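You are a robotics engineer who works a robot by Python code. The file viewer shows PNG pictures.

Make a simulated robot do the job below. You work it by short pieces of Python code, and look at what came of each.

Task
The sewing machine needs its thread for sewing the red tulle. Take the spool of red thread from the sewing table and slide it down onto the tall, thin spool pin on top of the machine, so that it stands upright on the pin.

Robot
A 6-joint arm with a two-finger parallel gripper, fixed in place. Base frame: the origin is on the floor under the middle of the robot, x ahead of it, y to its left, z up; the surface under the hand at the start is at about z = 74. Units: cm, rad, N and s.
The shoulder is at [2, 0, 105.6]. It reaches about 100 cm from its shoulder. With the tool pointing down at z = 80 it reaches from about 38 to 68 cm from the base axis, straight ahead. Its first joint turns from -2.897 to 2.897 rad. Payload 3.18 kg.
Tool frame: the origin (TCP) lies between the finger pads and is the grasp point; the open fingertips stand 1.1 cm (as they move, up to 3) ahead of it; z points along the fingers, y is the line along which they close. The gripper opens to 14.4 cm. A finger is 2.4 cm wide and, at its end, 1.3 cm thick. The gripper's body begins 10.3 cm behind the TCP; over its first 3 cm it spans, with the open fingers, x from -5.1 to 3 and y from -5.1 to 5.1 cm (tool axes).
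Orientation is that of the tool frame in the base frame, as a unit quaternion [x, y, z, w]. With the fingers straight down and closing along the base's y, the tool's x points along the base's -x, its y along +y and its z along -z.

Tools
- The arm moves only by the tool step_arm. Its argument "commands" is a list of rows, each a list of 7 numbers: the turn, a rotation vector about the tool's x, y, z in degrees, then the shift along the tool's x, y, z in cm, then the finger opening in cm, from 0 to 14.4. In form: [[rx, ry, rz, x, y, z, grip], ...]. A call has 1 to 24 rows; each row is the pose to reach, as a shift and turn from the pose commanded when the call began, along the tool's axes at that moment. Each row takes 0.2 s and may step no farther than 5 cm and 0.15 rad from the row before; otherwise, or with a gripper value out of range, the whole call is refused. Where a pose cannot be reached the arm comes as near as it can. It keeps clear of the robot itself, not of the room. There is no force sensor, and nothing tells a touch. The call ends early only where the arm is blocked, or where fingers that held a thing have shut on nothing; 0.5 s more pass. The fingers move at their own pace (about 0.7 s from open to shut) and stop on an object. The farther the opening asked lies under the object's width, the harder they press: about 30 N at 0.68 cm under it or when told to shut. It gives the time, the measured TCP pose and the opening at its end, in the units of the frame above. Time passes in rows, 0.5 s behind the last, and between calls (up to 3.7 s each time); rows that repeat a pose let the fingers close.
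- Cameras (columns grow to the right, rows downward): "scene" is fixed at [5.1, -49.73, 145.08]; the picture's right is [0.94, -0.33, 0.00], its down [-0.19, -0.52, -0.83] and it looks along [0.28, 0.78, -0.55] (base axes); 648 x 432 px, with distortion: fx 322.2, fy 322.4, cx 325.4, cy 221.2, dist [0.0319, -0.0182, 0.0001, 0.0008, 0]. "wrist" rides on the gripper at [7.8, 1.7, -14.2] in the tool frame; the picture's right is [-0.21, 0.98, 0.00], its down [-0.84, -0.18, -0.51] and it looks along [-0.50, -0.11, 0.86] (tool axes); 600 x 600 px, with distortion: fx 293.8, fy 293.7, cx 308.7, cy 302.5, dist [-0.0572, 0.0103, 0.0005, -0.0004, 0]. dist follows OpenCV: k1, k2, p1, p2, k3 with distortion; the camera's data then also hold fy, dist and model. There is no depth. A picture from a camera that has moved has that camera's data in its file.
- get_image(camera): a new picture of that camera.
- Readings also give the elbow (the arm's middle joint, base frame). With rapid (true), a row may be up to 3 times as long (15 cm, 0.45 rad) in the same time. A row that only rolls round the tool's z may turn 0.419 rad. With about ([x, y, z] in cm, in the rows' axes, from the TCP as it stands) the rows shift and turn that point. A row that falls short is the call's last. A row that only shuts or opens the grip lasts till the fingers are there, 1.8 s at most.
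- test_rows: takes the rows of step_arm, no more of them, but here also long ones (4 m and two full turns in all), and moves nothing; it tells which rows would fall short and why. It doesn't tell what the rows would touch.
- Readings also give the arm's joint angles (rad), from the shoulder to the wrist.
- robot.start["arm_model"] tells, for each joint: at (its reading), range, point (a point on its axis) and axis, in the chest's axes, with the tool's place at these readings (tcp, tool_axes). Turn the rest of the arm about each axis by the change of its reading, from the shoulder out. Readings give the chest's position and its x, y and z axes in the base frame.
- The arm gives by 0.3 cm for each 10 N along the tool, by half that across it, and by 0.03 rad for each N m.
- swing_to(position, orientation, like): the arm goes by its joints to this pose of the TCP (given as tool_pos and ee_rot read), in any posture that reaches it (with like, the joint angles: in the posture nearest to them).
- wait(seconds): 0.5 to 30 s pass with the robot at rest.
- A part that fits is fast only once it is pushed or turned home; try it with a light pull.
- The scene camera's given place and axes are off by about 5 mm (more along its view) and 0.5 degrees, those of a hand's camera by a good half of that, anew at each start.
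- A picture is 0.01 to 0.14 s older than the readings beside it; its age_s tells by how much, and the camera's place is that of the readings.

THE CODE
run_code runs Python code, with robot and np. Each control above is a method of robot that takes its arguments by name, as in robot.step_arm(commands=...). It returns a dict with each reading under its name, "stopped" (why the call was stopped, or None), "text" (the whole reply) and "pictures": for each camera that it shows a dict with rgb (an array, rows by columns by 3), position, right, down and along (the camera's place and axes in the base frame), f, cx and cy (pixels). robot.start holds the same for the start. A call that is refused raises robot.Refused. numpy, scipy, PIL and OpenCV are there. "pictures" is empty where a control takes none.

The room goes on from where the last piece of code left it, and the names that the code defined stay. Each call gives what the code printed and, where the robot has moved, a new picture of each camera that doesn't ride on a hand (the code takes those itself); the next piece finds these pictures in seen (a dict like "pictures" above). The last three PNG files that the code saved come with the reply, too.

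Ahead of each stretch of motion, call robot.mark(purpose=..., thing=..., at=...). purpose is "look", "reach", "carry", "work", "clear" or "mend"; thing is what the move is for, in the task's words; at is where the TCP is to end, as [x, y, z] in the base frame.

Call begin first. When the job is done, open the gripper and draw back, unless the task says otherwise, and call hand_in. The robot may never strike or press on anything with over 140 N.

Request:
begin()

```text
The code runs in /workdir/runs/start0.
time_s: 0.0
tool_pos: [43.78, -2.51, 95.61]
ee_rot: [0.0, 1.0, 0.0, 0.001]
finger_gap: 14.37
joint angles: [0.059, 0.281, 0.0, 2.039, 0.0, 0.822, -0.059]
elbow: [16.31, -0.92, 142.31]
chest position: [-0.01, -0.11, 105.6]
chest axes: [[1.0, 0.0, 0.0], [0.0, 1.0, 0.0], [0.0, 0.0, 1.0]]
at 0 s; pictures: scene
```

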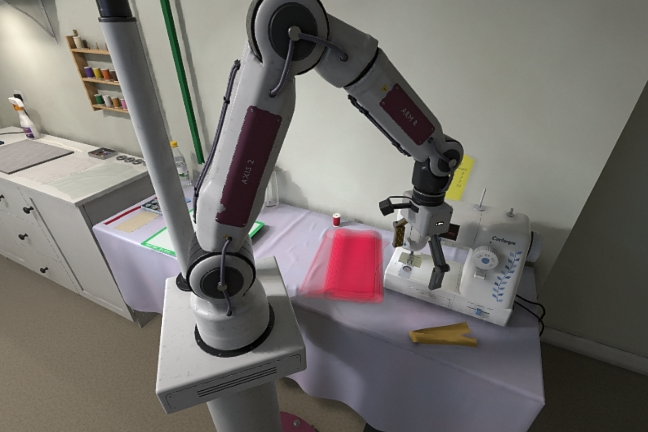

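```python
from PIL import Image
import cv2
print({k:v for k,v in robot.start.items() if k not in('pictures',)})
def save(p,name,crop=None,s=1):
    im=Image.fromarray(p['rgb'])
    if crop: im=im.crop(crop)
    if s!=1: im=im.resize((int(im.width*s),int(im.height*s)),Image.BICUBIC)
    im.save(name)
sc0=robot.get_image(camera='scene')['pictures']['scene']
w0=robot.get_image(camera='wrist')['pictures']['wrist']
for p in (sc0,w0): print({k:v for k,v in p.items() if k!='rgb'})
save(sc0,'a.png',(290,140,570,360),4)
save(w0,'b.png',None,1.7)
```

```text
{'stopped': None, 'text': 'time_s: 0.0\ntool_pos: [43.78, -2.51, 95.61]\nee_rot: [0.0, 1.0, 0.0, 0.001]\nfinger_gap: 14.37\njoint angles: [0.059, 0.281, 0.0, 2.039, 0.0, 0.822, -0.059]\nelbow: [16.31, -0.92, 142.31]\nchest position: [-0.01, -0.11, 105.6]\nchest axes: [[1.0, 0.0, 0.0], [0.0, 1.0, 0.0], [0.0, 0.0, 1.0]]', 'time_s': 0.0, 'tool_pos': [43.78, -2.51, 95.61], 'ee_rot': [0.0, 1.0, 0.0, 0.001], 'finger_gap': 14.37, 'joint angles': [0.059, 0.281, 0.0, 2.039, 0.0, 0.822, -0.059], 'elbow': [16.31, -0.92, 142.31], 'chest position': [-0.01, -0.11, 105.6], 'chest axes': [[1.0, 0.0, 0.0], [0.0, 1.0, 0.0], [0.0, 0.0, 1.0]], 'arm_model': {'at': [0.05917, 0.2817, 0.0, 2.03785, -0.00017, 0.82205, -0.05899], 'range': [[-2.86234, 2.86234], [-1.46608, 2.05949], [0.0, 0.0], [0.03491, 2.56563], [-2.86234, 2.86234], [-2.00713, 0.95993], [-3.00197, 3.00197]], 'point': [[2.0, 0.0, -16.84], [2.0, 0.0, 0.0], [5.27, -0.19, 11.34], [16.59, -0.86, 36.73], [27.06, -1.48, 32.21], [43.8, -2.47, 16.63], [43.8, -2.47, 9.63]], 'axis': [[0.0, 0.0, -1.0], [0.0591, 0.9983, 0.0], [0.0, 0.0, 0.0], [0.0591, 0.9983, 0.0], [0.7313, -0.0433, -0.6807], [0.0589, 0.9983, -0.0001], [0.0, -0.0001, -1.0]], 'slides': [False, False, False, False, False, False, False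], 'tcp': [43.8, -2.48, -9.97], 'tool_axes': [[-1.0, 0.0, 0.0], [0.0, 1.0, -0.0001], [0.0, -0.0001, -1.0]]}}
{'position': array([  5.1 , -49.73, 145.08]), 'right': array([ 0.9425, -0.3341,  0.    ]), 'down': array([-0.1853, -0.5228, -0.8321]), 'along': array([ 0.278 ,  0.7843, -0.5546]), 'f': 322.2, 'cx': 325.4, 'cy': 221.2, 'fy': 322.4, 'dist': array([ 0.0319, -0.0182,  0.0001,  0.0008,  0.    ]), 'model': 'radial', 'age_s': 0.02}
{'position': array([ 36.  ,  -0.73, 109.85]), 'right': array([2.079e-01, 9.782e-01, 3.000e-04]), 'down': array([ 0.8424, -0.1792,  0.5083]), 'along': array([ 0.4972, -0.1054, -0.8612]), 'f': 293.8, 'cx': 308.7, 'cy': 302.5, 'fy': 293.7, 'dist': array([-0.0572,  0.0103,  0.0005, -0.0004,  0.    ]), 'model': 'radial', 'age_s': 0.03}
at 0 s; pictures: a.png, b.png
```

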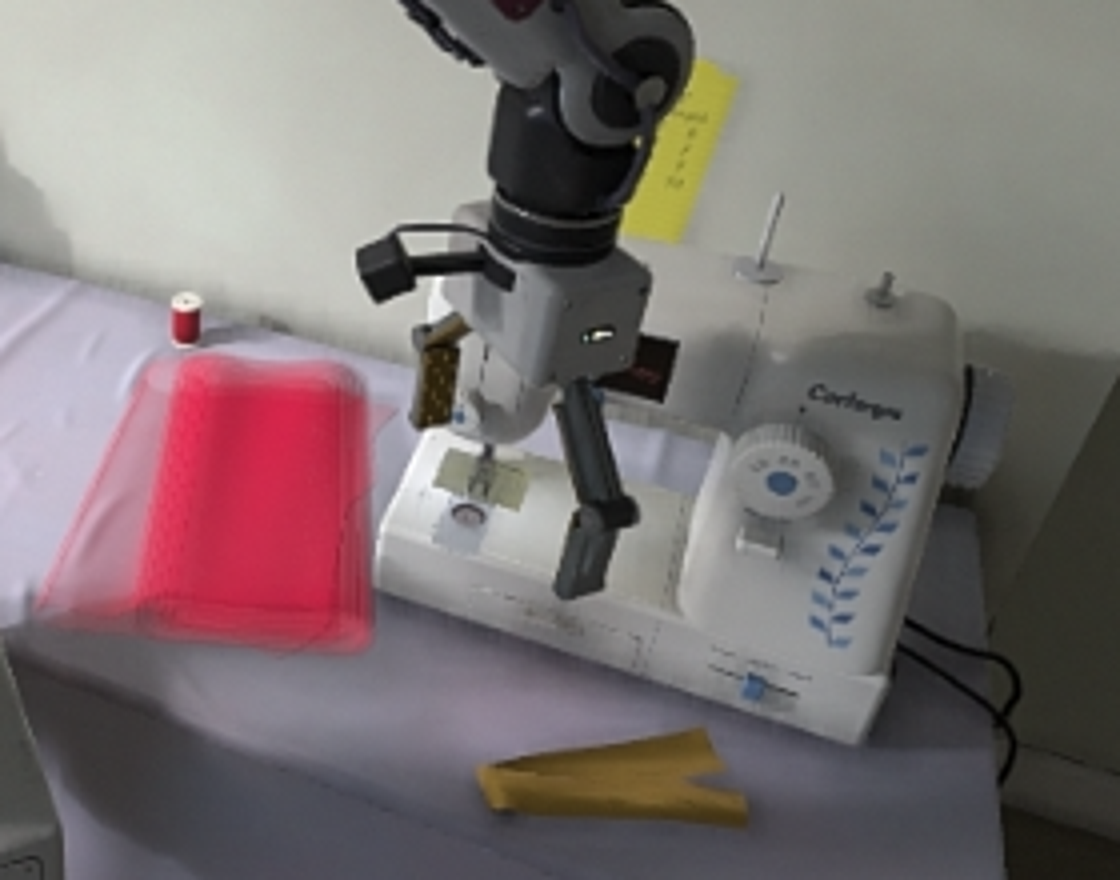

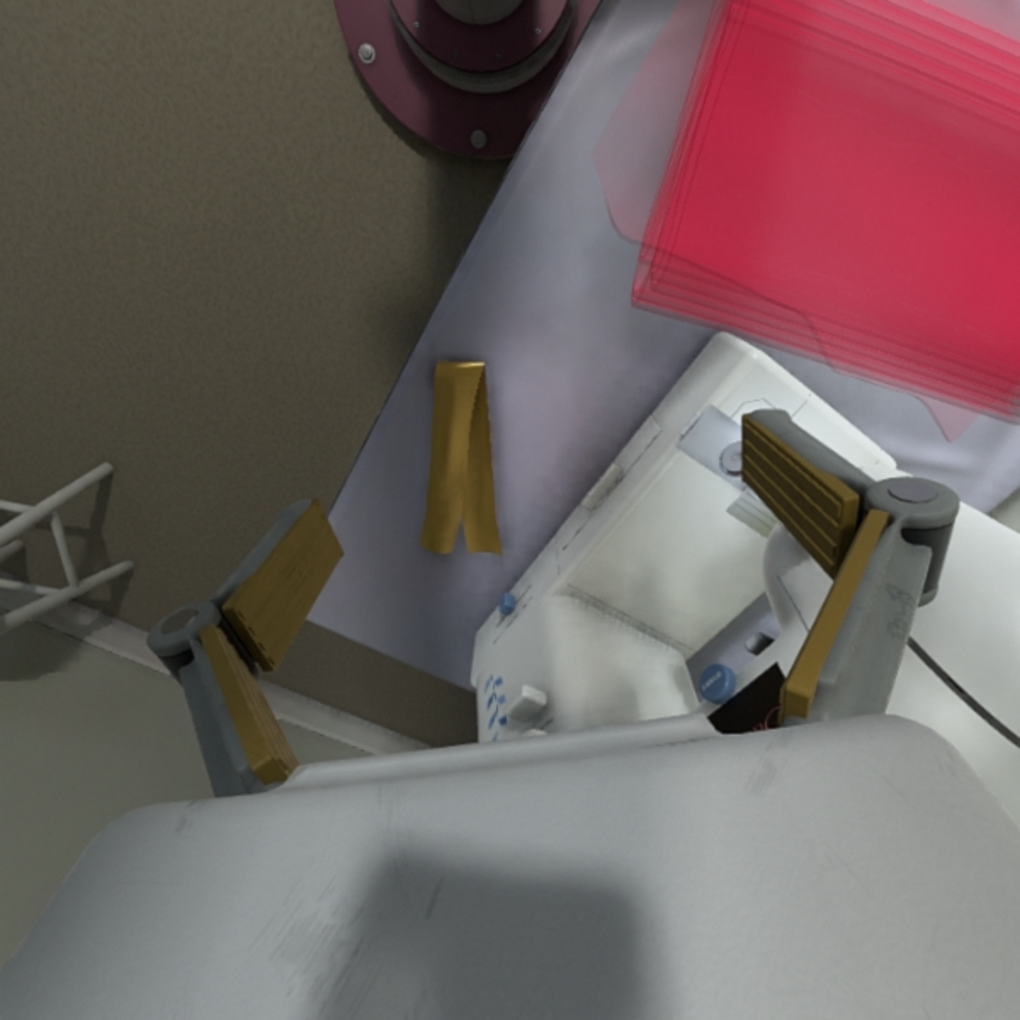

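```python
from scipy.spatial.transform import Rotation as Ro
np.set_printoptions(precision=3,suppress=True)
def K(p): return np.array([[p['f'],0,p['cx']],[0,p['fy'],p['cy']],[0,0,1.]])
def Rc(p): return np.array([p['right'],p['down'],p['along']]).T
def ray(p,uv):
    n=cv2.undistortPoints(np.array([[uv]],float),K(p),np.array(p['dist'],float))[0,0]
    d=Rc(p)@np.array([n[0],n[1],1]); return np.array(p['position'],float),d/np.linalg.norm(d)
def onz(p,uv,z):
    o,d=ray(p,uv); return o+d*(z-o[2])/d[2]
def proj(p,X):
    X=np.atleast_2d(X).astype(float); c=(X-p['position'])@np.linalg.inv(Rc(p)).T
    return cv2.projectPoints(c,np.zeros(3),np.zeros(3),K(p),np.array(p['dist'],float))[0][:,0]
def tri(obs):
    A=np.zeros((3,3));b=np.zeros(3)
    for p,uv in obs:
        o,d=ray(p,uv);M=np.eye(3)-np.outer(d,d);A+=M;b+=M@o
    X=np.linalg.solve(A,b)
    return X,[np.round(proj(p,X)[0]-uv,1) for p,uv in obs]
S=lambda x,y:(290+(x+.5)/4-.5,140+(y+.5)/4-.5)
W=lambda x,y:((x+.5)/1.7-.5,(y+.5)/1.7-.5)
print('ribbon',tri([(sc0,S(747,826)),(w0,W(421,547))]))
print('ribbon',tri([(sc0,S(705,729)),(w0,W(502,555))]))
print('tulle',tri([(sc0,S(372,648)),(w0,W(632,303))]))
print('blue slider',tri([(sc0,S(753,687)),(w0,W(507,603))]))
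print('bobbin',tri([(sc0,S(468,513)),(w0,W(735,458))]))
print('spool',onz(sc0,S(185,342),74))
for z in (74,78,79,80): print(z,onz(sc0,S(186,300),z))
for z in (98,100,102,104,106,108,110): print(z,onz(sc0,S(759,270),z),onz(sc0,S(780,195),z))
print('machine corners',onz(sc0,S(860,745),74),onz(sc0,S(378,590),74))
print('table back', onz(sc0,S(0,262),74),onz(sc0,S(400,365),74),onz(sc0,S(975,510),74))
save(sc0,'a.png',(316,200,356,240),20)
save(sc0,'b.png',(460,175,530,230),14)
save(sc0,'c.png',None,2)
```

```text
ribbon (array([ 57.934, -14.682,  73.731]), [array([ 0.7, -0.4]), array([-0.1, -1.4])])
ribbon (array([60.123, -7.917, 74.072]), [array([ 0.3, -0.2]), array([-0. , -0.7])])
tulle (array([41.884,  5.227, 74.779]), [array([-0.1, -0. ]), array([-0.1,  0.2])])
blue slider (array([62.925, -8.021, 77.259]), [array([ 0.2, -0.2]), array([-0.1, -0.5])])
bobbin (array([51.426,  9.661, 80.953]), [array([-0.2,  0.1]), array([-0.1,  0.5])])
spool [43.663 46.818 74.   ]
74 [46.501 53.901 74.   ]
78 [44.171 48.069 78.   ]
79 [43.589 46.611 79.   ]
80 [43.006 45.154 80.   ]
98 [71.667  9.152 98.   ] [81.027 17.648 98.   ]
100 [ 68.839   6.651 100.   ] [ 77.802  14.785 100.   ]
102 [ 66.011   4.15  102.   ] [ 74.576  11.923 102.   ]
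104 [ 63.183   1.648 104.   ] [ 71.351   9.061 104.   ]
106 [ 60.355  -0.853 106.   ] [ 68.125   6.199 106.   ]
108 [ 57.528  -3.355 108.   ] [ 64.9     3.336 108.   ]
110 [ 54.7    -5.856 110.   ] [ 61.674   0.474 110.   ]
machine corners [ 68.828 -12.308  74.   ] [45.482 10.816 74.   ]
table back [30.395 67.663 74.   ] [61.519 36.391 74.   ] [95.371  2.917 74.   ]
at 0 s; pictures: a.png, b.png, c.png
```

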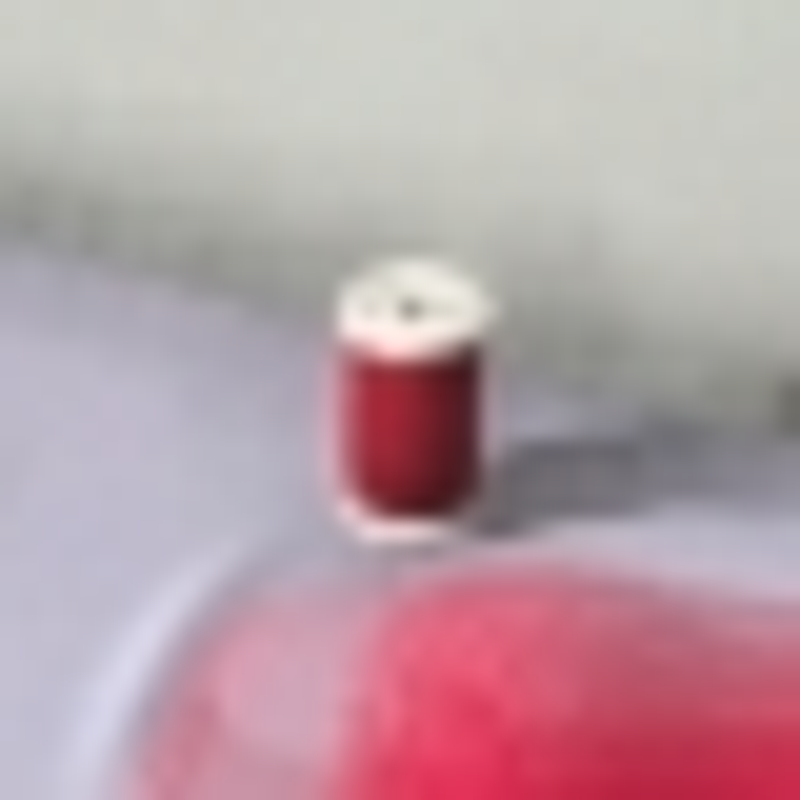

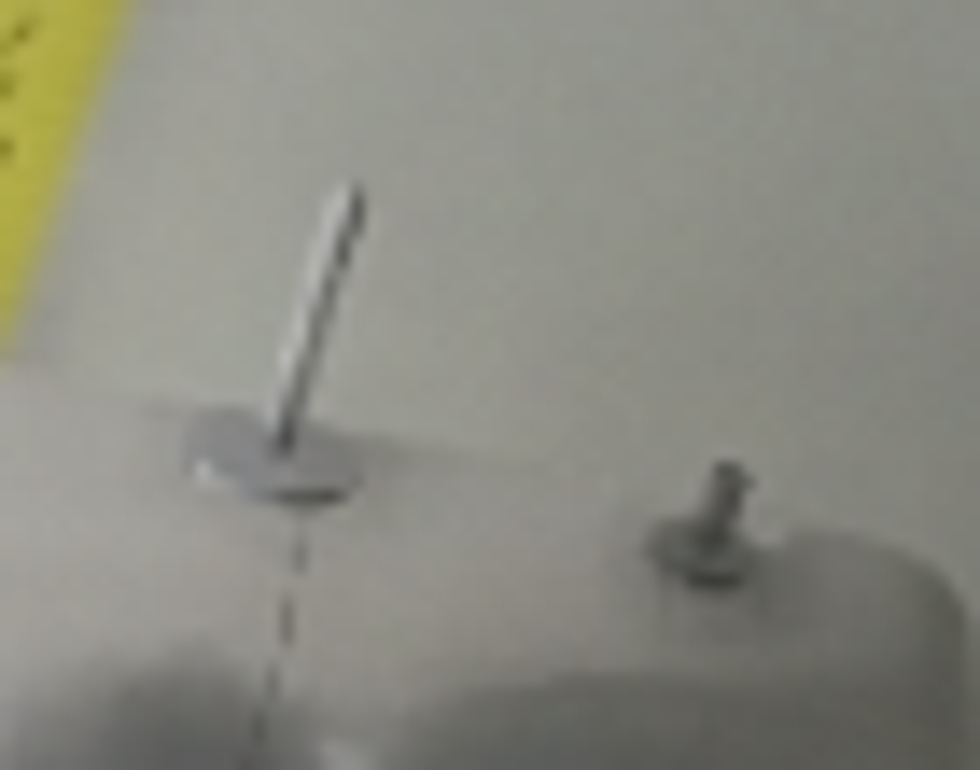

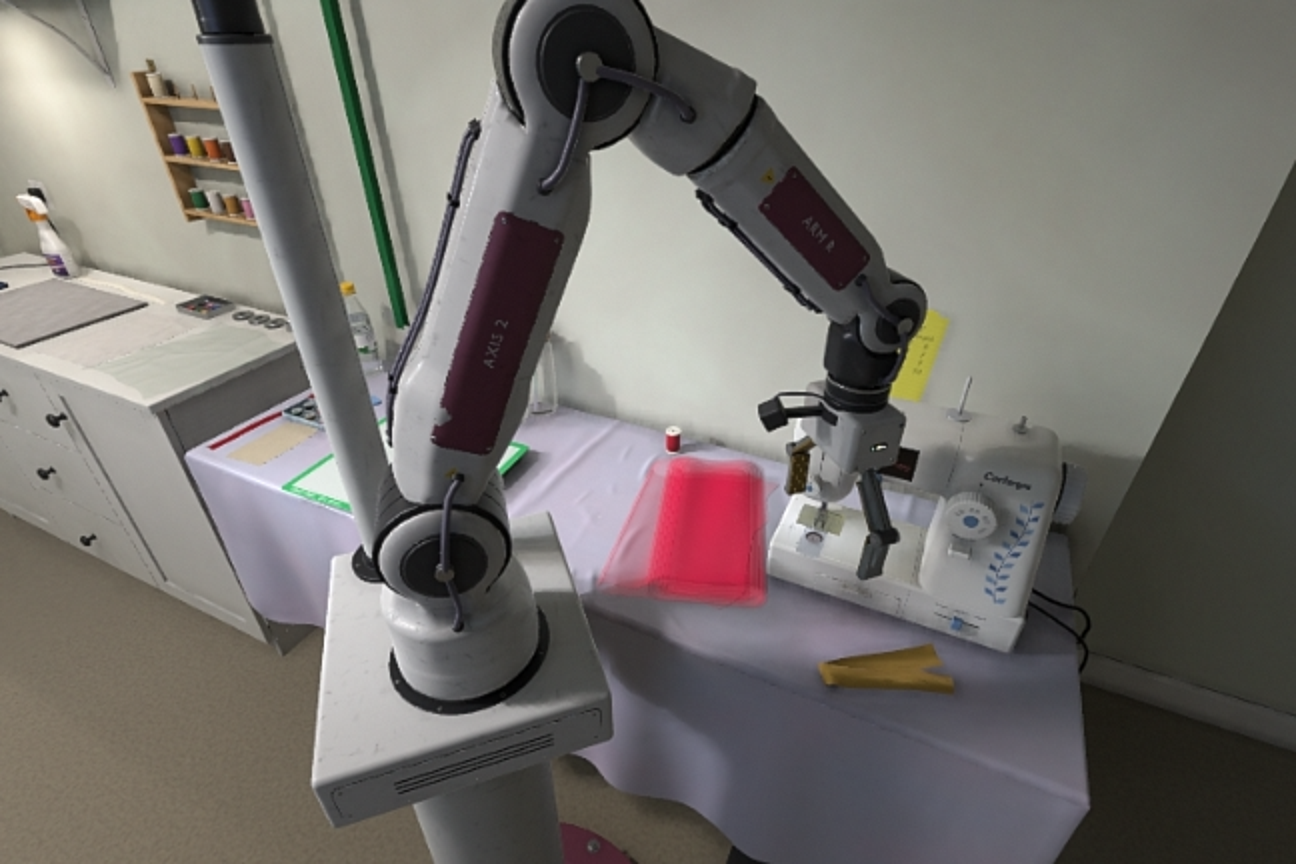

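```python
from scipy.optimize import least_squares
from scipy.interpolate import CubicSpline
am=robot.start['arm_model']
def fk(q):
    R=np.eye(3);t=np.zeros(3)
    for i in range(7):
        a=np.array(am['axis'][i],float)
        if not a.any(): continue
        a/=np.linalg.norm(a);p=np.array(am['point'][i])
        Ri=Ro.from_rotvec(a*(q[i]-am['at'][i])).as_matrix()
        t=t+R@(p-Ri@p);R=R@Ri
    return R@np.array(am['tcp'])+t+[0,0,105.6],R@np.array(am['tool_axes']).T
def ik(P,R,q0=None):
    q0=np.array(am['at']) if q0 is None else q0
    def f(q):
        p,r=fk(q);return np.r_[p-P,30*Ro.from_matrix(r@R.T).as_rotvec(),q[2]]
    s=least_squares(f,q0);return s.x,s.cost
R0=np.diag([-1.,1,-1])
def ori(az,tilt): return Ro.from_euler('z',az,degrees=True).as_matrix()@Ro.from_euler('y',-tilt,degrees=True).as_matrix()@R0
cmd=[np.array([43.8,-2.49,95.62]),R0.copy()]
def rows(poses):
    P,R=cmd
    return [[*map(float,Ro.from_matrix(R.T@r).as_rotvec(degrees=True)),*map(float,R.T@(np.array(p)-P)),float(g)] for p,r,g in poses]
log=[]
def go(poses):
    r=robot.step_arm(commands=rows(poses))
    cmd[0]=np.array(poses[-1][0],float);cmd[1]=poses[-1][1].copy()
    print(r['text']);print('stopped',r['stopped'],'cmd',cmd[0],'rot err',Ro.from_matrix(Ro.from_quat(r['ee_rot']).as_matrix()@cmd[1].T).as_rotvec(degrees=True))
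    return r
def snap():
    r=robot.get_image(camera='wrist');w=r['pictures']['wrist'];s=robot.get_image(camera='scene')['pictures']['scene']
    log.append(dict(w=w,s=s,r={k:v for k,v in r.items() if k!='pictures'},cmd=[cmd[0].copy(),cmd[1].copy()]));return w,s
def ease(n):
    t=np.arange(1,n+1)/n;return t*t*(3-2*t)
Rg=ori(48,35)
sp=np.array([44.2,48.2,76.5])
pre=sp-Rg[:,2]*11
print(pre)
for P,R in((sp-1.5*Rg[:,2],Rg),(pre,Rg),([69,7,113],ori(5,35)),([69,7,103],ori(5,35))): print(ik(np.array(P,float),R))
# path in polar terms about the base axis: az, radius, z, tool az, tilt, grip
az1=np.degrees(np.arctan2(pre[1],pre[0]-2));r1=np.hypot(pre[1],pre[0]-2)
ks=[0,.25,.55,1];kv=np.array([[-3.41,41.87,95.62,0,0,14.4],[11,39.5,96,12,3,10],[30,42.5,93.5,29,15,8],[az1,r1,pre[2],48,35,7.5]])
from scipy.interpolate import PchipInterpolator
cs=PchipInterpolator(ks,kv)
path=[]
for s in ease(18):
    a,r,z,ta,ti,g=cs(s);P=np.array([2+r*np.cos(np.radians(a)),r*np.sin(np.radians(a)),z]);path.append((P,ori(ta,ti),min(g,14.4)))
eu=np.array([.71,-.704,0]);ev=np.array([.704,.71,0]);mc=np.array([45.5,10.8,74])
def dbox(X):
    l=np.c_[(X-mc)@eu,(X-mc)@ev,X[:,2]-74];return np.linalg.norm(np.maximum(0,np.maximum(-l,l-[36,18,28])),axis=1).min()
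for P,R,g in path:
    pts=np.array([[x,y*(g/2+3),z] for x in(-1.3,1.3) for y in(-1,0,1) for z in(3,0,-4,-8)]+[[x,y,-10.3] for x in(-5.1,3) for y in(-5.1,0,5.1)])
    print(P,round(g,1),round(dbox(P+pts@R.T),1),ik(P,R)[0])
print(robot.test_rows(commands=rows(path))['text'])
```

```text
[39.978 43.511 85.511]
(array([-0.856,  0.833,  0.   ,  1.921,  0.049, -0.224, -0.032]), np.float64(1.762215510591377e-26))
(array([-0.859,  0.586, -0.   ,  2.124,  0.068, -0.18 , -0.05 ]), np.float64(1.9337372836706973e-25))
(array([-0.109,  0.396,  0.   ,  1.455, -0.02 ,  0.68 ,  0.033]), np.float64(1.9526602784643996e-23))
(array([-0.109,  0.473,  0.   ,  1.641, -0.031,  0.417,  0.046]), np.float64(1.3436173928931907e-25))
[43.655 -2.124 95.659] 14.2 2.4 [ 0.051  0.278 -0.     2.043 -0.     0.821 -0.058]
[43.266 -1.088 95.756] 13.6 2.3 [ 0.026  0.266 -0.     2.056  0.     0.817 -0.053]
[42.693  0.514 95.868] 12.8 2.2 [-0.012  0.25   0.     2.078  0.     0.808 -0.046]
[42.017  2.589 95.954] 11.8 3.1 [-0.064  0.23  -0.     2.104  0.001  0.791 -0.038]
[41.325  5.066 95.994] 10.8 4.5 [-0.128  0.21  -0.     2.131  0.001  0.767 -0.028]
[40.703  7.919 95.996] 9.9 4.2 [-0.201  0.195 -0.     2.154  0.001  0.737 -0.018]
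[40.19  11.335 95.696] 9.2 3.9 [-0.288  0.186  0.     2.181  0.001  0.679 -0.006]
[39.686 15.209 94.995] 8.6 2.3 [-0.384  0.186 -0.     2.217 -0.002  0.584  0.008]
[39.131 19.111 94.07 ] 8.1 3.1 [-0.478  0.196 -0.     2.252 -0.008  0.47   0.024]
[38.636 22.604 93.116] 7.9 5.9 [-0.557  0.217  0.     2.278 -0.018  0.36   0.039]
[38.445 26.133 92.023] 7.8 8.6 [-0.627  0.257 -0.     2.286 -0.037  0.252  0.061]
[38.504 29.756 90.8  ] 7.7 11.2 [-0.69   0.311  0.     2.278 -0.079  0.148  0.105]
[38.721 33.306 89.526] 7.6 13.7 [-0.744  0.374 -0.     2.255 -0.25   0.054  0.277]
[39.026 36.59  88.291] 7.5 15.9 [-0.787  0.438 -0.     2.223  0.463 -0.032 -0.438]
[39.361 39.415 87.186] 7.5 17.7 [-0.819  0.497  0.     2.188  0.151 -0.095 -0.127]
[39.67  41.607 86.301] 7.5 18.9 [-0.841  0.544 -0.     2.156  0.095 -0.141 -0.074]
[39.894 43.015 85.719] 7.5 19.7 [-0.854  0.575  0.     2.133  0.074 -0.17  -0.055]
[39.978 43.511 85.511] 7.5 19.9 [-0.859  0.586  0.     2.124  0.068 -0.18  -0.05 ]
would fall short: row 14, 15, 16, 17, 18 (row 14: the arm can't take that pose from this posture; short by 1.6 cm and 0.035 rad; another posture of the arm reaches the last pose)
at 0 s; pictures: scene
```

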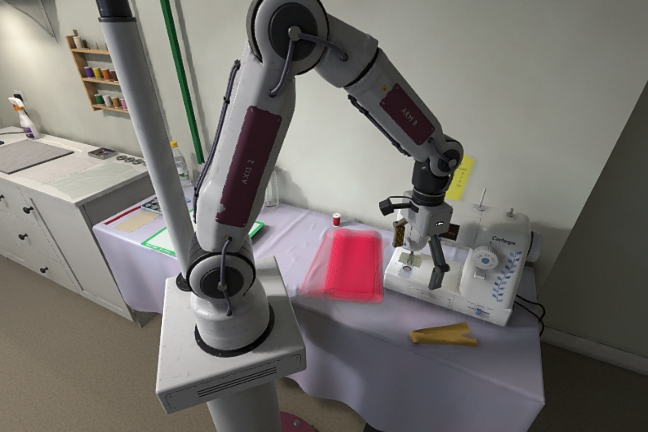

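```python
def azof(P): return np.degrees(np.arctan2(P[1],P[0]-2))
def pol(a,r,z): return np.array([2+r*np.cos(np.radians(a)),r*np.sin(np.radians(a)),z])
az1=azof(sp);Rg=ori(az1,35);pre=sp-Rg[:,2]*11;r1=np.hypot(pre[1],pre[0]-2)
ks=[0,.22,.5,1];kv=np.array([[-3.41,41.87,95.62,0,14.4],[9,38.5,96,2,10],[28,39.5,94.5,11,8],[az1,r1,pre[2],35,7.5]])
cs=PchipInterpolator(ks,kv)
path=[]
for s in ease(19):
    a,r,z,ti,g=cs(s);ta=a+3.41*max(0,1-s/.3);path.append((pol(a,r,z),ori(ta,ti),min(g,14.4)))
for P,R,g in path:
    pts=np.array([[x,y*(g/2+3),z] for x in(-1.3,1.3) for y in(-1,0,1) for z in(3,0,-4,-8)]+[[x,y,-10.3] for x in(-5.1,3) for y in(-5.1,0,5.1)])
    print(P,round(g,1),round(dbox(P+pts@R.T),1),ik(P,R)[0])
print(np.linalg.norm(np.diff([p[0] for p in path],axis=0),axis=1))
print(robot.test_rows(commands=rows(path))['text'])
```

```text
[43.624 -2.179 95.658] 14.2 2.5 [ 0.052  0.277 -0.     2.044 -0.     0.821 -0.058]
[43.129 -1.293 95.751] 13.6 2.5 [ 0.031  0.264  0.     2.06   0.     0.816 -0.053]
[42.359  0.092 95.861] 12.7 2.6 [-0.002  0.244 -0.     2.087  0.     0.807 -0.046]
[41.417  1.902 95.949] 11.7 3.5 [-0.048  0.219  0.     2.12   0.001  0.791 -0.037]
[40.507  4.091 95.993] 10.7 4.6 [-0.105  0.196  0.     2.152  0.001  0.771 -0.026]
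[39.917  6.698 95.992] 9.8 5.2 [-0.175  0.183  0.     2.171  0.001  0.748 -0.013]
[39.314  9.95  95.801] 9.1 4.8 [-0.261  0.172  0.     2.195 -0.     0.706  0.   ]
[38.432 13.58  95.381] 8.5 4.5 [-0.357  0.162 -0.     2.229 -0.     0.637  0.   ]
[37.376 17.05  94.81 ] 8.1 3.5 [-0.449  0.155  0.     2.268 -0.     0.552  0.   ]
[36.498 19.967 94.153] 7.9 5.6 [-0.525  0.157  0.     2.304 -0.     0.462  0.   ]
[36.192 23.07  93.255] 7.8 8.1 [-0.594  0.183  0.     2.321 -0.     0.364  0.   ]
[36.351 26.455 92.14 ] 7.7 10.4 [-0.656  0.23  -0.     2.319 -0.     0.261  0.   ]
[36.816 29.986 90.885] 7.6 12.7 [-0.711  0.292  0.     2.301 -0.001  0.158  0.001]
[37.458 33.472 89.58 ] 7.6 14.8 [-0.757  0.361  0.     2.27  -0.002  0.063  0.002]
[38.174 36.699 88.32 ] 7.5 16.7 [-0.793  0.43   0.     2.233  0.006 -0.02  -0.006]
[38.875 39.469 87.199] 7.5 18.0 [-0.819  0.492 -0.     2.193  0.001 -0.088 -0.001]
[39.476 41.607 86.305] 7.5 19.0 [-0.838  0.542 -0.     2.158  0.001 -0.138 -0.001]
[39.892 42.974 85.719] 7.5 19.6 [-0.848  0.574  0.     2.133  0.001 -0.169 -0.001]
[40.044 43.453 85.511] 7.5 19.8 [-0.852  0.586 -0.     2.124  0.001 -0.179 -0.001]
[1.019 1.589 2.042 2.371 2.673 3.312 3.76  3.672 3.117 3.244 3.568 3.776
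 3.776 3.538 3.069 2.394 1.544 0.544]
every row is in reach
at 0 s; pictures: scene
```

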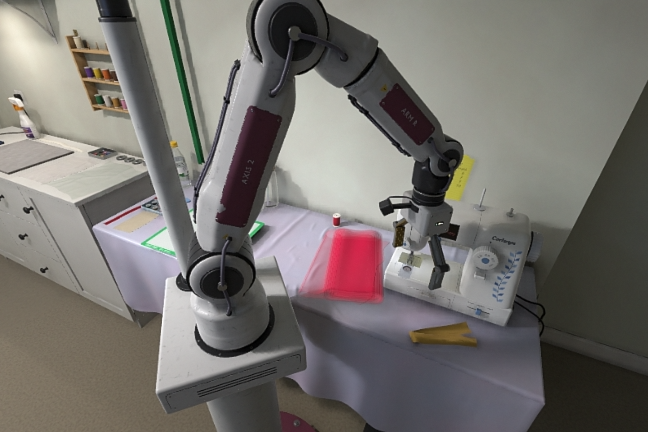

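```python
robot.mark(purpose='reach',thing='spool of red thread',at=[43.7,47.6,77.9])
r=go(path)
w1,s1=snap()
save(w1,'a.png',None,1.7)
print(proj(w1,sp))
```

```text
time_s: 4.3
tool_pos: [40.05, 43.63, 85.48]
ee_rot: [-0.394, 0.87, 0.123, 0.271]
finger_gap: 7.44
joint angles: [-0.855, 0.588, 0.0, 2.117, 0.019, -0.171, -0.014]
elbow: [18.22, 18.88, 136.0]
joints allow a turn about the tool's z of: [2.967, -2.967]
chest position: [-0.01, -0.11, 105.6]
chest axes: [[1.0, 0.0, 0.0], [0.0, 1.0, 0.0], [0.0, 0.0, 1.0]]
stopped None cmd [40.044 43.453 85.511] rot err [-0.272  0.274 -0.06 ]
[[306.275 235.467]]
at 4 s; pictures: scene, a.png
```

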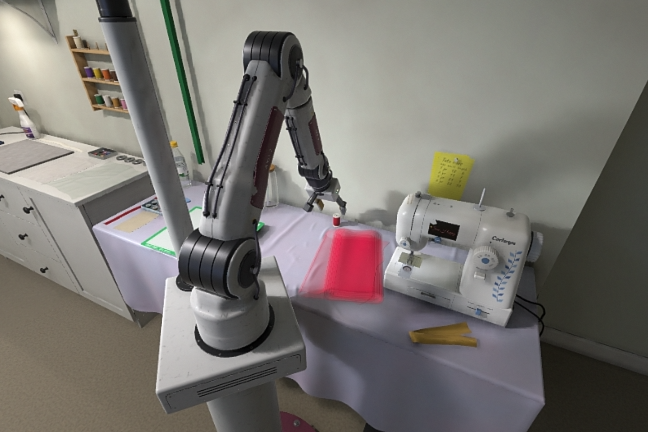

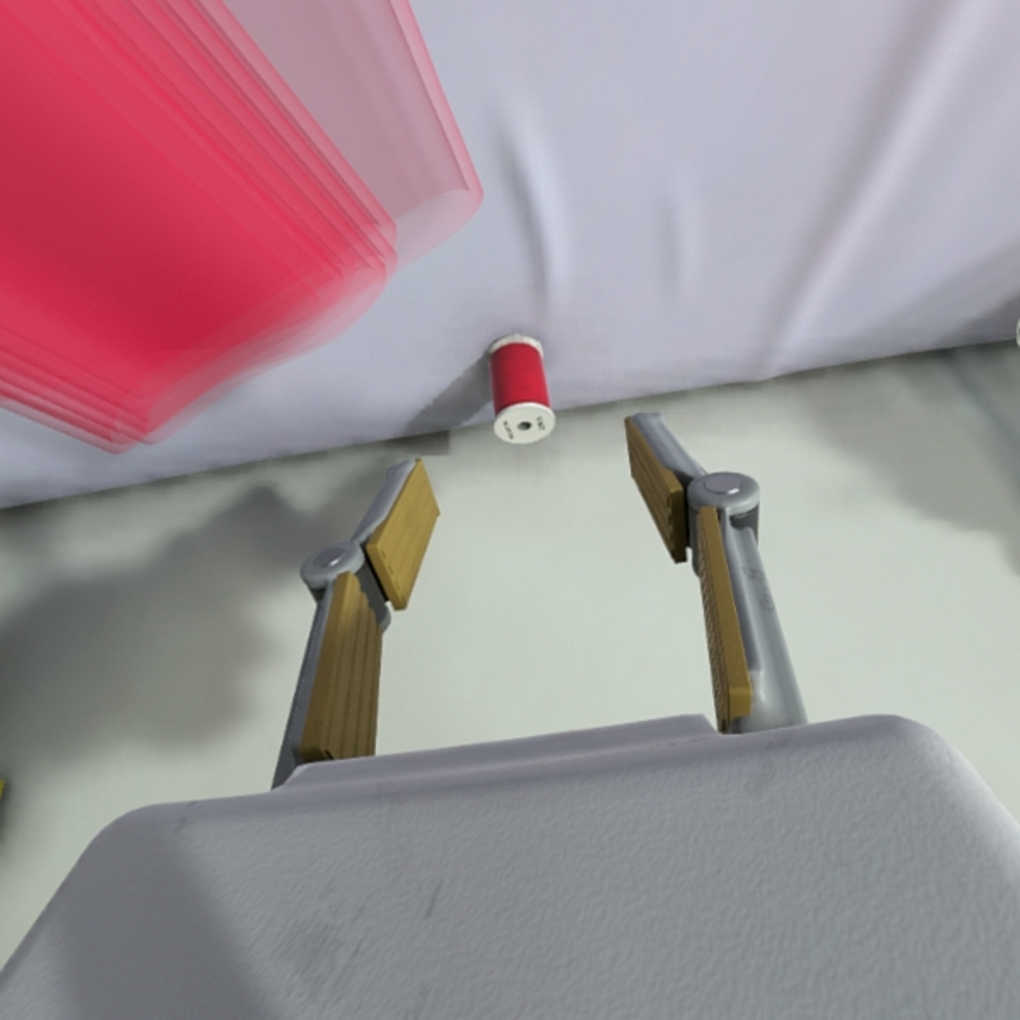

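```python
save(w1,'a.png',(267,190,347,270),12)
save(s1,'b.png',(375,140,555,330),5)
print({k:v for k,v in w1.items() if k!='rgb'})
def tool(l): return np.array(l['r']['tool_pos']),Ro.from_quat(l['r']['ee_rot']).as_matrix()
def on_tool_y(l,uv,y):
    P,R=tool(l);o,d=ray(l['w'],uv);o=R.T@(o-P);d=R.T@d;return o+d*(y-o[1])/d[1]
for uv in((420,460),(440,512),(405,608),(378,541)): print(on_tool_y(log[0],W(*uv),-3.72))
for uv in((625,420),(630,470),(675,561),(671,490)): print(on_tool_y(log[0],W(*uv),3.72))
print(tri([(sc0,(316+410/20-.5,200+307/20-.5)),(w1,W(525,425))]))
```

```text
{'position': array([29.12, 33.91, 92.78]), 'right': array([-0.62 ,  0.775,  0.119]), 'down': array([0.403, 0.184, 0.897]), 'along': array([ 0.673,  0.604, -0.426]), 'f': 293.8, 'cx': 308.7, 'cy': 302.5, 'fy': 293.7, 'dist': array([-0.057,  0.01 ,  0.001, -0.   ,  0.   ]), 'model': 'radial', 'age_s': 0.029}
Traceback (most recent call last):
  File "code6", line 8, in <module>
    for uv in((420,460),(440,512),(405,608),(378,541)): print(on_tool_y(log[0],W(*uv),-3.72))
                                                              ~~~~~~~~~^^^^^^^^^^^^^^^^^^^^^
  File "code6", line 7, in on_tool_y
    P,R=tool(l);o,d=ray(l['w'],uv);o=R.T@(o-P);d=R.T@d;return o+d*(y-o[1])/d[1]
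        ~~~~^^^
  File "code6", line 5, in tool
    def tool(l): return np.array(l['r']['tool_pos']),Ro.from_quat(l['r']['ee_rot']).as_matrix()
                                 ~~~~~~^^^^^^^^^^^^
KeyError: 'tool_pos'
at 4 s; pictures: a.png, b.png
```

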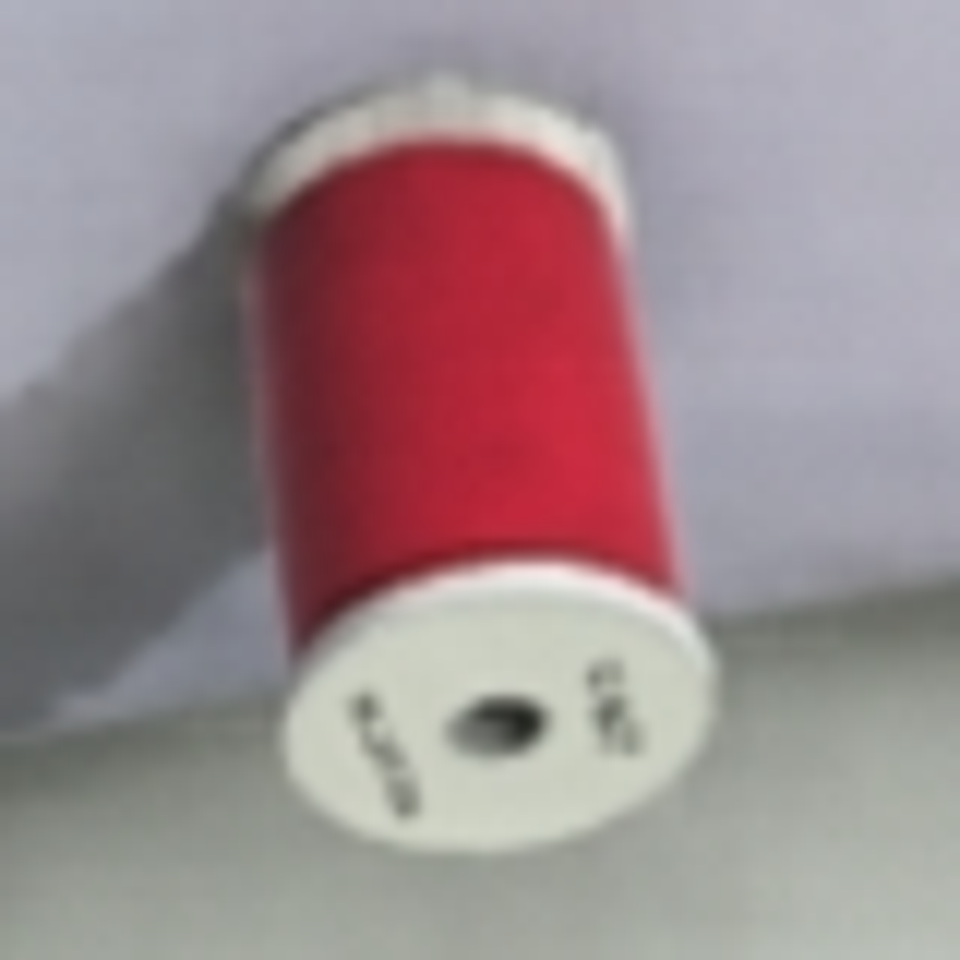

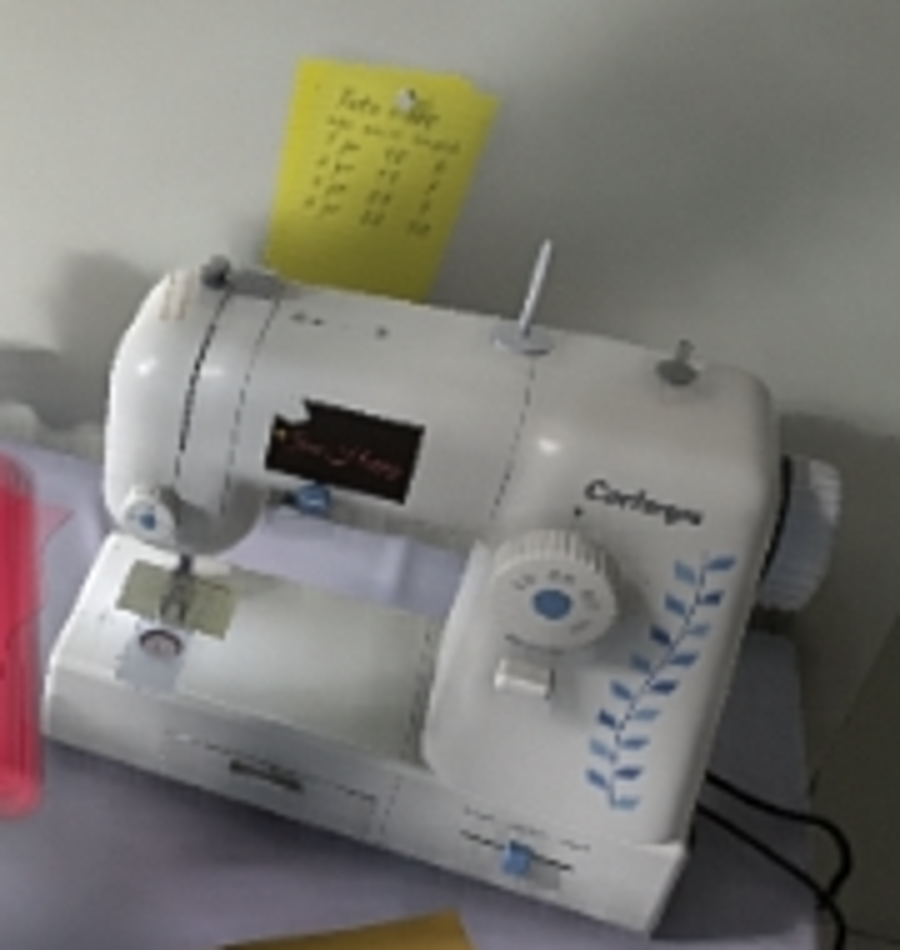

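```python
log[0]['r']={k:v for k,v in r.items() if k!='pictures'}
def snap():
    w=robot.get_image(camera='wrist')['pictures']['wrist'];s=robot.get_image(camera='scene')['pictures']['scene']
    log.append(dict(w=w,s=s,r={k:v for k,v in r.items() if k!='pictures'},cmd=[cmd[0].copy(),cmd[1].copy()]));return w,s
for uv in((420,460),(440,512),(405,608),(378,541)): print(on_tool_y(log[0],W(*uv),-3.72))
for uv in((625,420),(630,470),(675,561),(671,490)): print(on_tool_y(log[0],W(*uv),3.72))
def C(x0,y0,s): return lambda x,y:(x0+(x+.5)/s-.5,y0+(y+.5)/s-.5)
c=C(267,190,12)
print(tri([(sc0,(316+410/20-.5,200+307/20-.5)),(w1,c(499,727))]))
def circ(pts):
    pts=np.array(pts)[:,:2];s=least_squares(lambda v:np.linalg.norm(pts-v[:2],axis=1)-v[2],[*pts.mean(0),1.5]);return s.x,np.abs(s.fun).max()
top=[(283,745),(310,803),(380,842),(470,853),(570,835),(660,785),(712,715),(525,590),(400,614),(640,610)]
bot=[(245,200),(285,142),(350,100),(430,82),(520,92),(590,130),(628,190)]
for z in (78,78.5,79): print(z,circ([onz(w1,c(*u),z) for u in top]),onz(w1,c(499,727),z),np.linalg.norm(onz(w1,c(447,733),z)-onz(w1,c(551,720),z)))
for z in (73.5,74,74.5): print(z,circ([onz(w1,c(*u),z) for u in bot]))
print(fk(np.array(r['joint angles'])))
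```

```text
[ 1.038 -3.72   2.96 ]
[-1.421 -3.72   3.188]
[-1.039 -3.72  -3.059]
[ 1.284 -3.72  -2.919]
[1.912 3.72  0.64 ]
[0.013 3.72  0.912]
[ 0.633  3.72  -5.124]
[ 2.551  3.72  -5.248]
(array([44.185, 48.154, 77.968]), [array([ 0.1, -0.3]), array([-0.2, -1.3])])
78 (array([44.305, 48.247,  1.56 ]), np.float64(0.03549997713507769)) [44.291 48.253 78.   ] 0.7501890555311155
78.5 (array([43.792, 47.762,  1.507]), np.float64(0.03429903064072848)) [43.778 47.768 78.5  ] 0.7248105353845978
79 (array([43.278, 47.277,  1.455]), np.float64(0.033098084150858575)) [43.265 47.283 79.   ] 0.6994320152380741
73.5 (array([44.083, 48.121,  1.507]), np.float64(0.016122303352593903))
74 (array([43.695, 47.752,  1.468]), np.float64(0.015704193832960733))
74.5 (array([43.307, 47.384,  1.429]), np.float64(0.015286084309580783))
(array([40.056, 43.631, 85.501]), array([[-0.542, -0.751,  0.377],
       [-0.616,  0.66 ,  0.429],
       [-0.571,  0.   , -0.821]]))
at 4 s; pictures: none, as the robot has not moved
```

```python
def line(P1,R1,g0,g1,n):
    P0,Rr=cmd;rv=Ro.from_matrix(Rr.T@R1).as_rotvec()
    return [(P0+(np.array(P1)-P0)*s,Rr@Ro.from_rotvec(rv*s).as_matrix(),g0+(g1-g0)*s) for s in ease(n)]
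Pg=np.array([43.69,47.24,77.88])
path=line(Pg,ori(azof(Pg),35),7.5,5.0,7)
t=robot.test_rows(commands=rows(path))['text'];print(t)
if 'every row' in t:
    robot.mark(purpose='reach',thing='spool of red thread',at=Pg.tolist())
    r=go(path);w2,s2=snap();save(w2,'a.png',None,1.7);save(w2,'b.png',(250,220,370,340),8)
```

```text
every row is in reach
time_s: 6.1
tool_pos: [43.68, 47.34, 77.88]
ee_rot: [-0.392, 0.87, 0.124, 0.273]
finger_gap: 5.13
joint angles: [-0.846, 0.827, 0.0, 1.927, -0.019, -0.222, 0.017]
elbow: [23.0, 23.41, 129.44]
joints allow a turn about the tool's z of: [2.967, -2.967]
chest position: [-0.01, -0.11, 105.6]
chest axes: [[1.0, 0.0, 0.0], [0.0, 1.0, 0.0], [0.0, 0.0, 1.0]]
stopped None cmd [43.69 47.24 77.88] rot err [-0.019  0.149 -0.03 ]
at 6 s; pictures: scene, a.png, b.png
```

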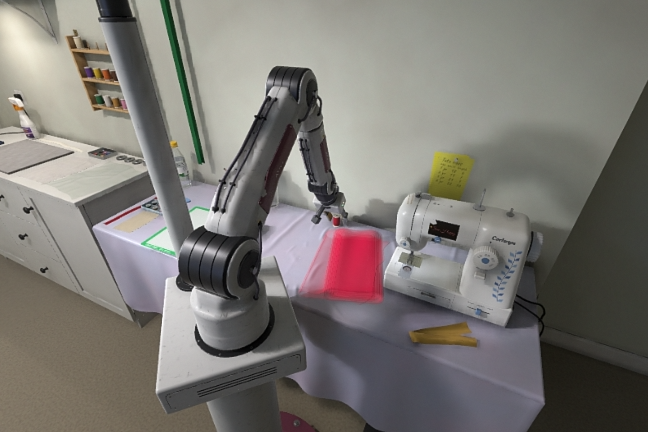

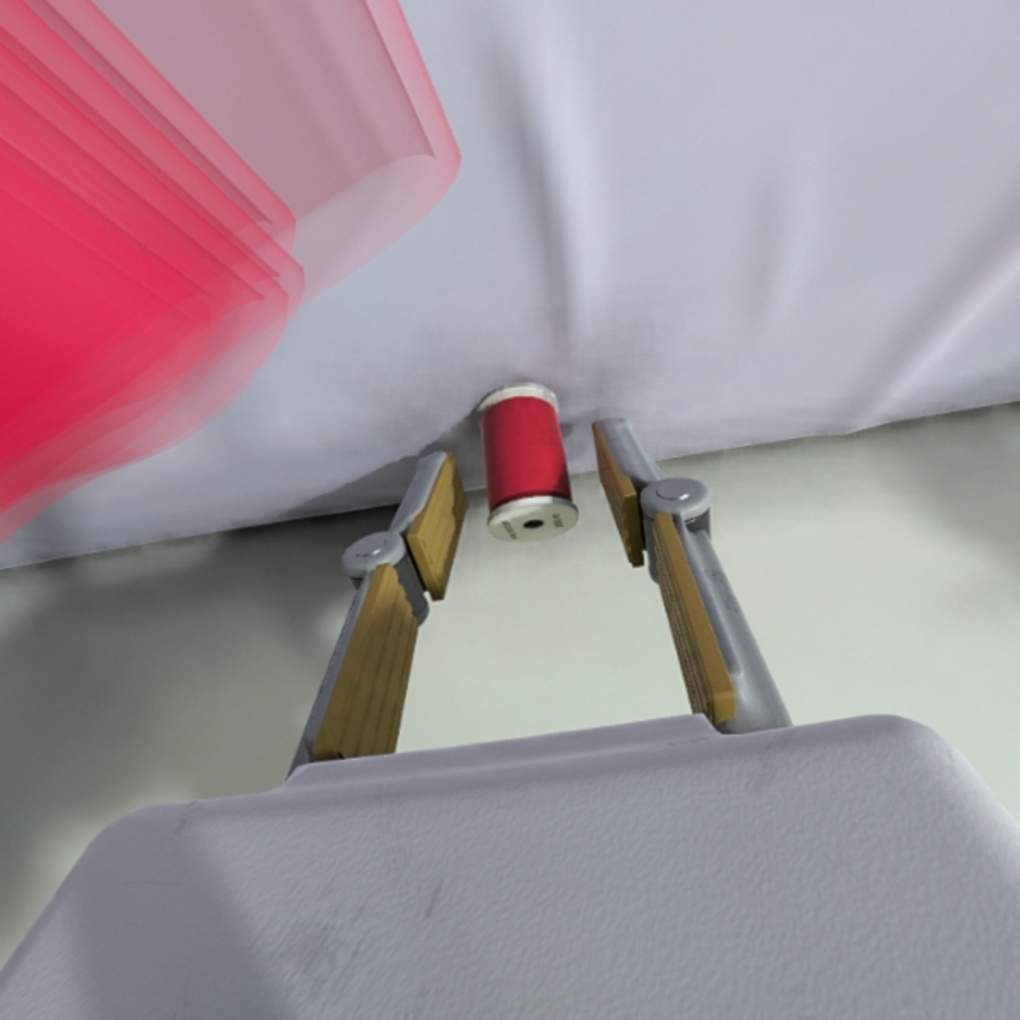

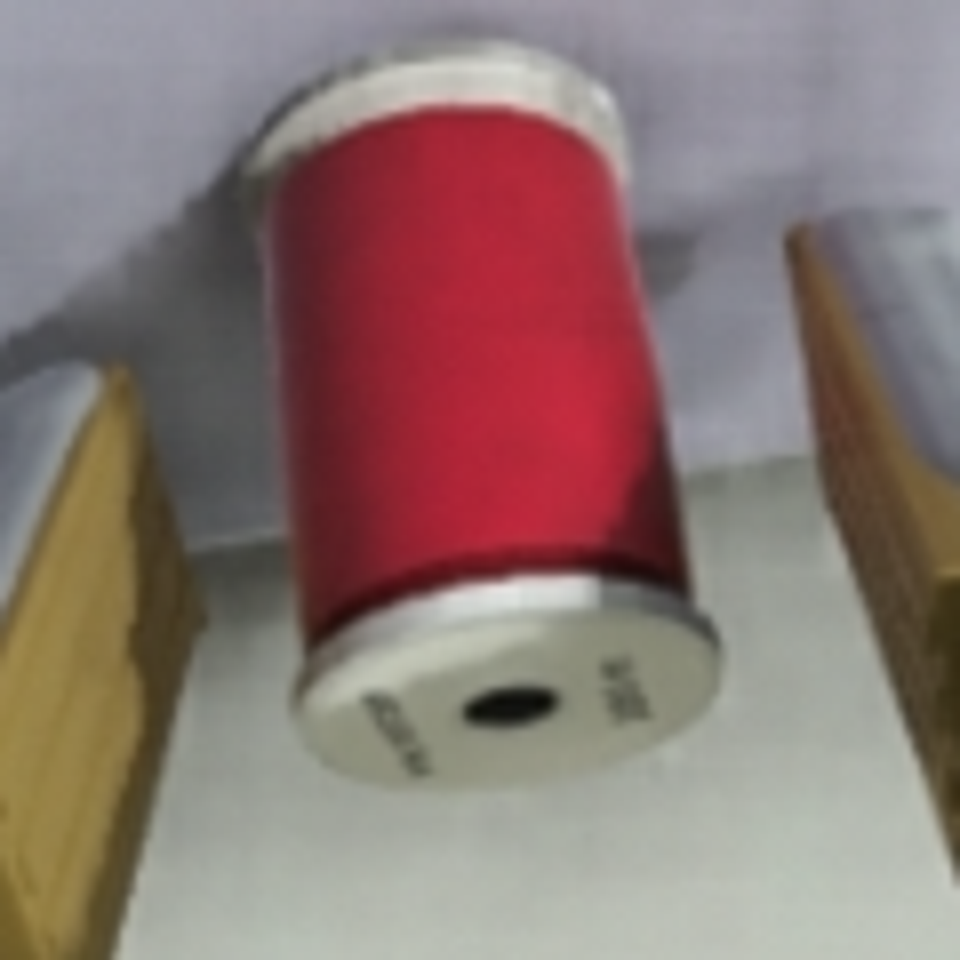

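```python
c1=C(267,190,12);c2=C(250,220,8)
X,e=tri([(w1,c1(499,727)),(w2,c2(511,706))]);print(X,e)
P,R=tool(log[1]);print('in tool',R.T@(X-P))
top2=[(294,712),(320,758),(390,786),(470,792),(570,778),(660,742),(720,665),(520,612),(400,644),(640,610)]
bot2=[(243,178),(285,112),(360,66),(440,42),(520,42),(590,75),(626,130)]
for z in (X[2],78.5): print(z,circ([onz(w2,c2(*u),z) for u in top2]),circ([onz(w1,c1(*u),z) for u in top]))
for z in (73.7,74): print(z,circ([onz(w2,c2(*u),z) for u in bot2]),circ([onz(w1,c1(*u),z) for u in bot]))
for y0 in (0,.15,.3):
    print(y0,[on_tool_y(log[1],c2(*uv),y0-2.55) for uv in((130,366),(208,622))],[on_tool_y(log[1],c2(*uv),y0+2.55) for uv in((786,235),(822,490))])
```

```text
[43.874 47.857 78.407] [array([-0.,  0.]), array([ 0., -0.])]
in tool [-0.725  0.198 -0.137]
78.40685789423763 (array([43.889, 47.875,  1.504]), np.float64(0.06795679231910845)) (array([43.887, 47.852,  1.517]), np.float64(0.03452274801036359))
78.5 (array([43.735, 47.732,  1.483]), np.float64(0.06701391959004321)) (array([43.792, 47.762,  1.507]), np.float64(0.03429903064072848))
73.7 (array([43.881, 47.924,  1.526]), np.float64(0.05284021266219274)) (array([43.928, 47.974,  1.491]), np.float64(0.01595505954450327))
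74 (array([43.59 , 47.652,  1.486]), np.float64(0.05145211605143829)) (array([43.695, 47.752,  1.468]), np.float64(0.015704193832960733))
0 [array([ 0.981, -2.55 ,  3.349]), array([-1.441, -2.55 ,  3.324])] [array([ 2.579,  2.55 , -0.776]), array([ 0.673,  2.55 , -0.465])]
0.15 [array([ 1.221, -2.4  ,  2.727]), array([-1.115, -2.4  ,  2.703])] [array([1.658, 2.7  , 1.602]), array([-0.584,  2.7  ,  1.968])]
0.3 [array([ 1.462, -2.25 ,  2.106]), array([-0.789, -2.25 ,  2.082])] [array([0.738, 2.85 , 3.981]), array([-1.841,  2.85 ,  4.401])]
at 6 s; pictures: none, as the robot has not moved
```

```python
r=go([(cmd[0].copy(),cmd[1].copy(),g) for g in (3.6,2.1)])
w3,s3=snap();save(w3,'b.png',(250,220,370,340),8)
```

```text
time_s: 7.4
tool_pos: [43.7, 47.35, 77.88]
ee_rot: [-0.392, 0.87, 0.124, 0.273]
finger_gap: 2.97
joint angles: [-0.846, 0.827, 0.0, 1.927, -0.019, -0.222, 0.017]
elbow: [23.0, 23.41, 129.44]
joints allow a turn about the tool's z of: [2.967, -2.967]
chest position: [-0.01, -0.11, 105.6]
chest axes: [[1.0, 0.0, 0.0], [0.0, 1.0, 0.0], [0.0, 0.0, 1.0]]
stopped None cmd [43.69 47.24 77.88] rot err [-0.019  0.149 -0.03 ]
at 7 s; pictures: scene, b.png
```

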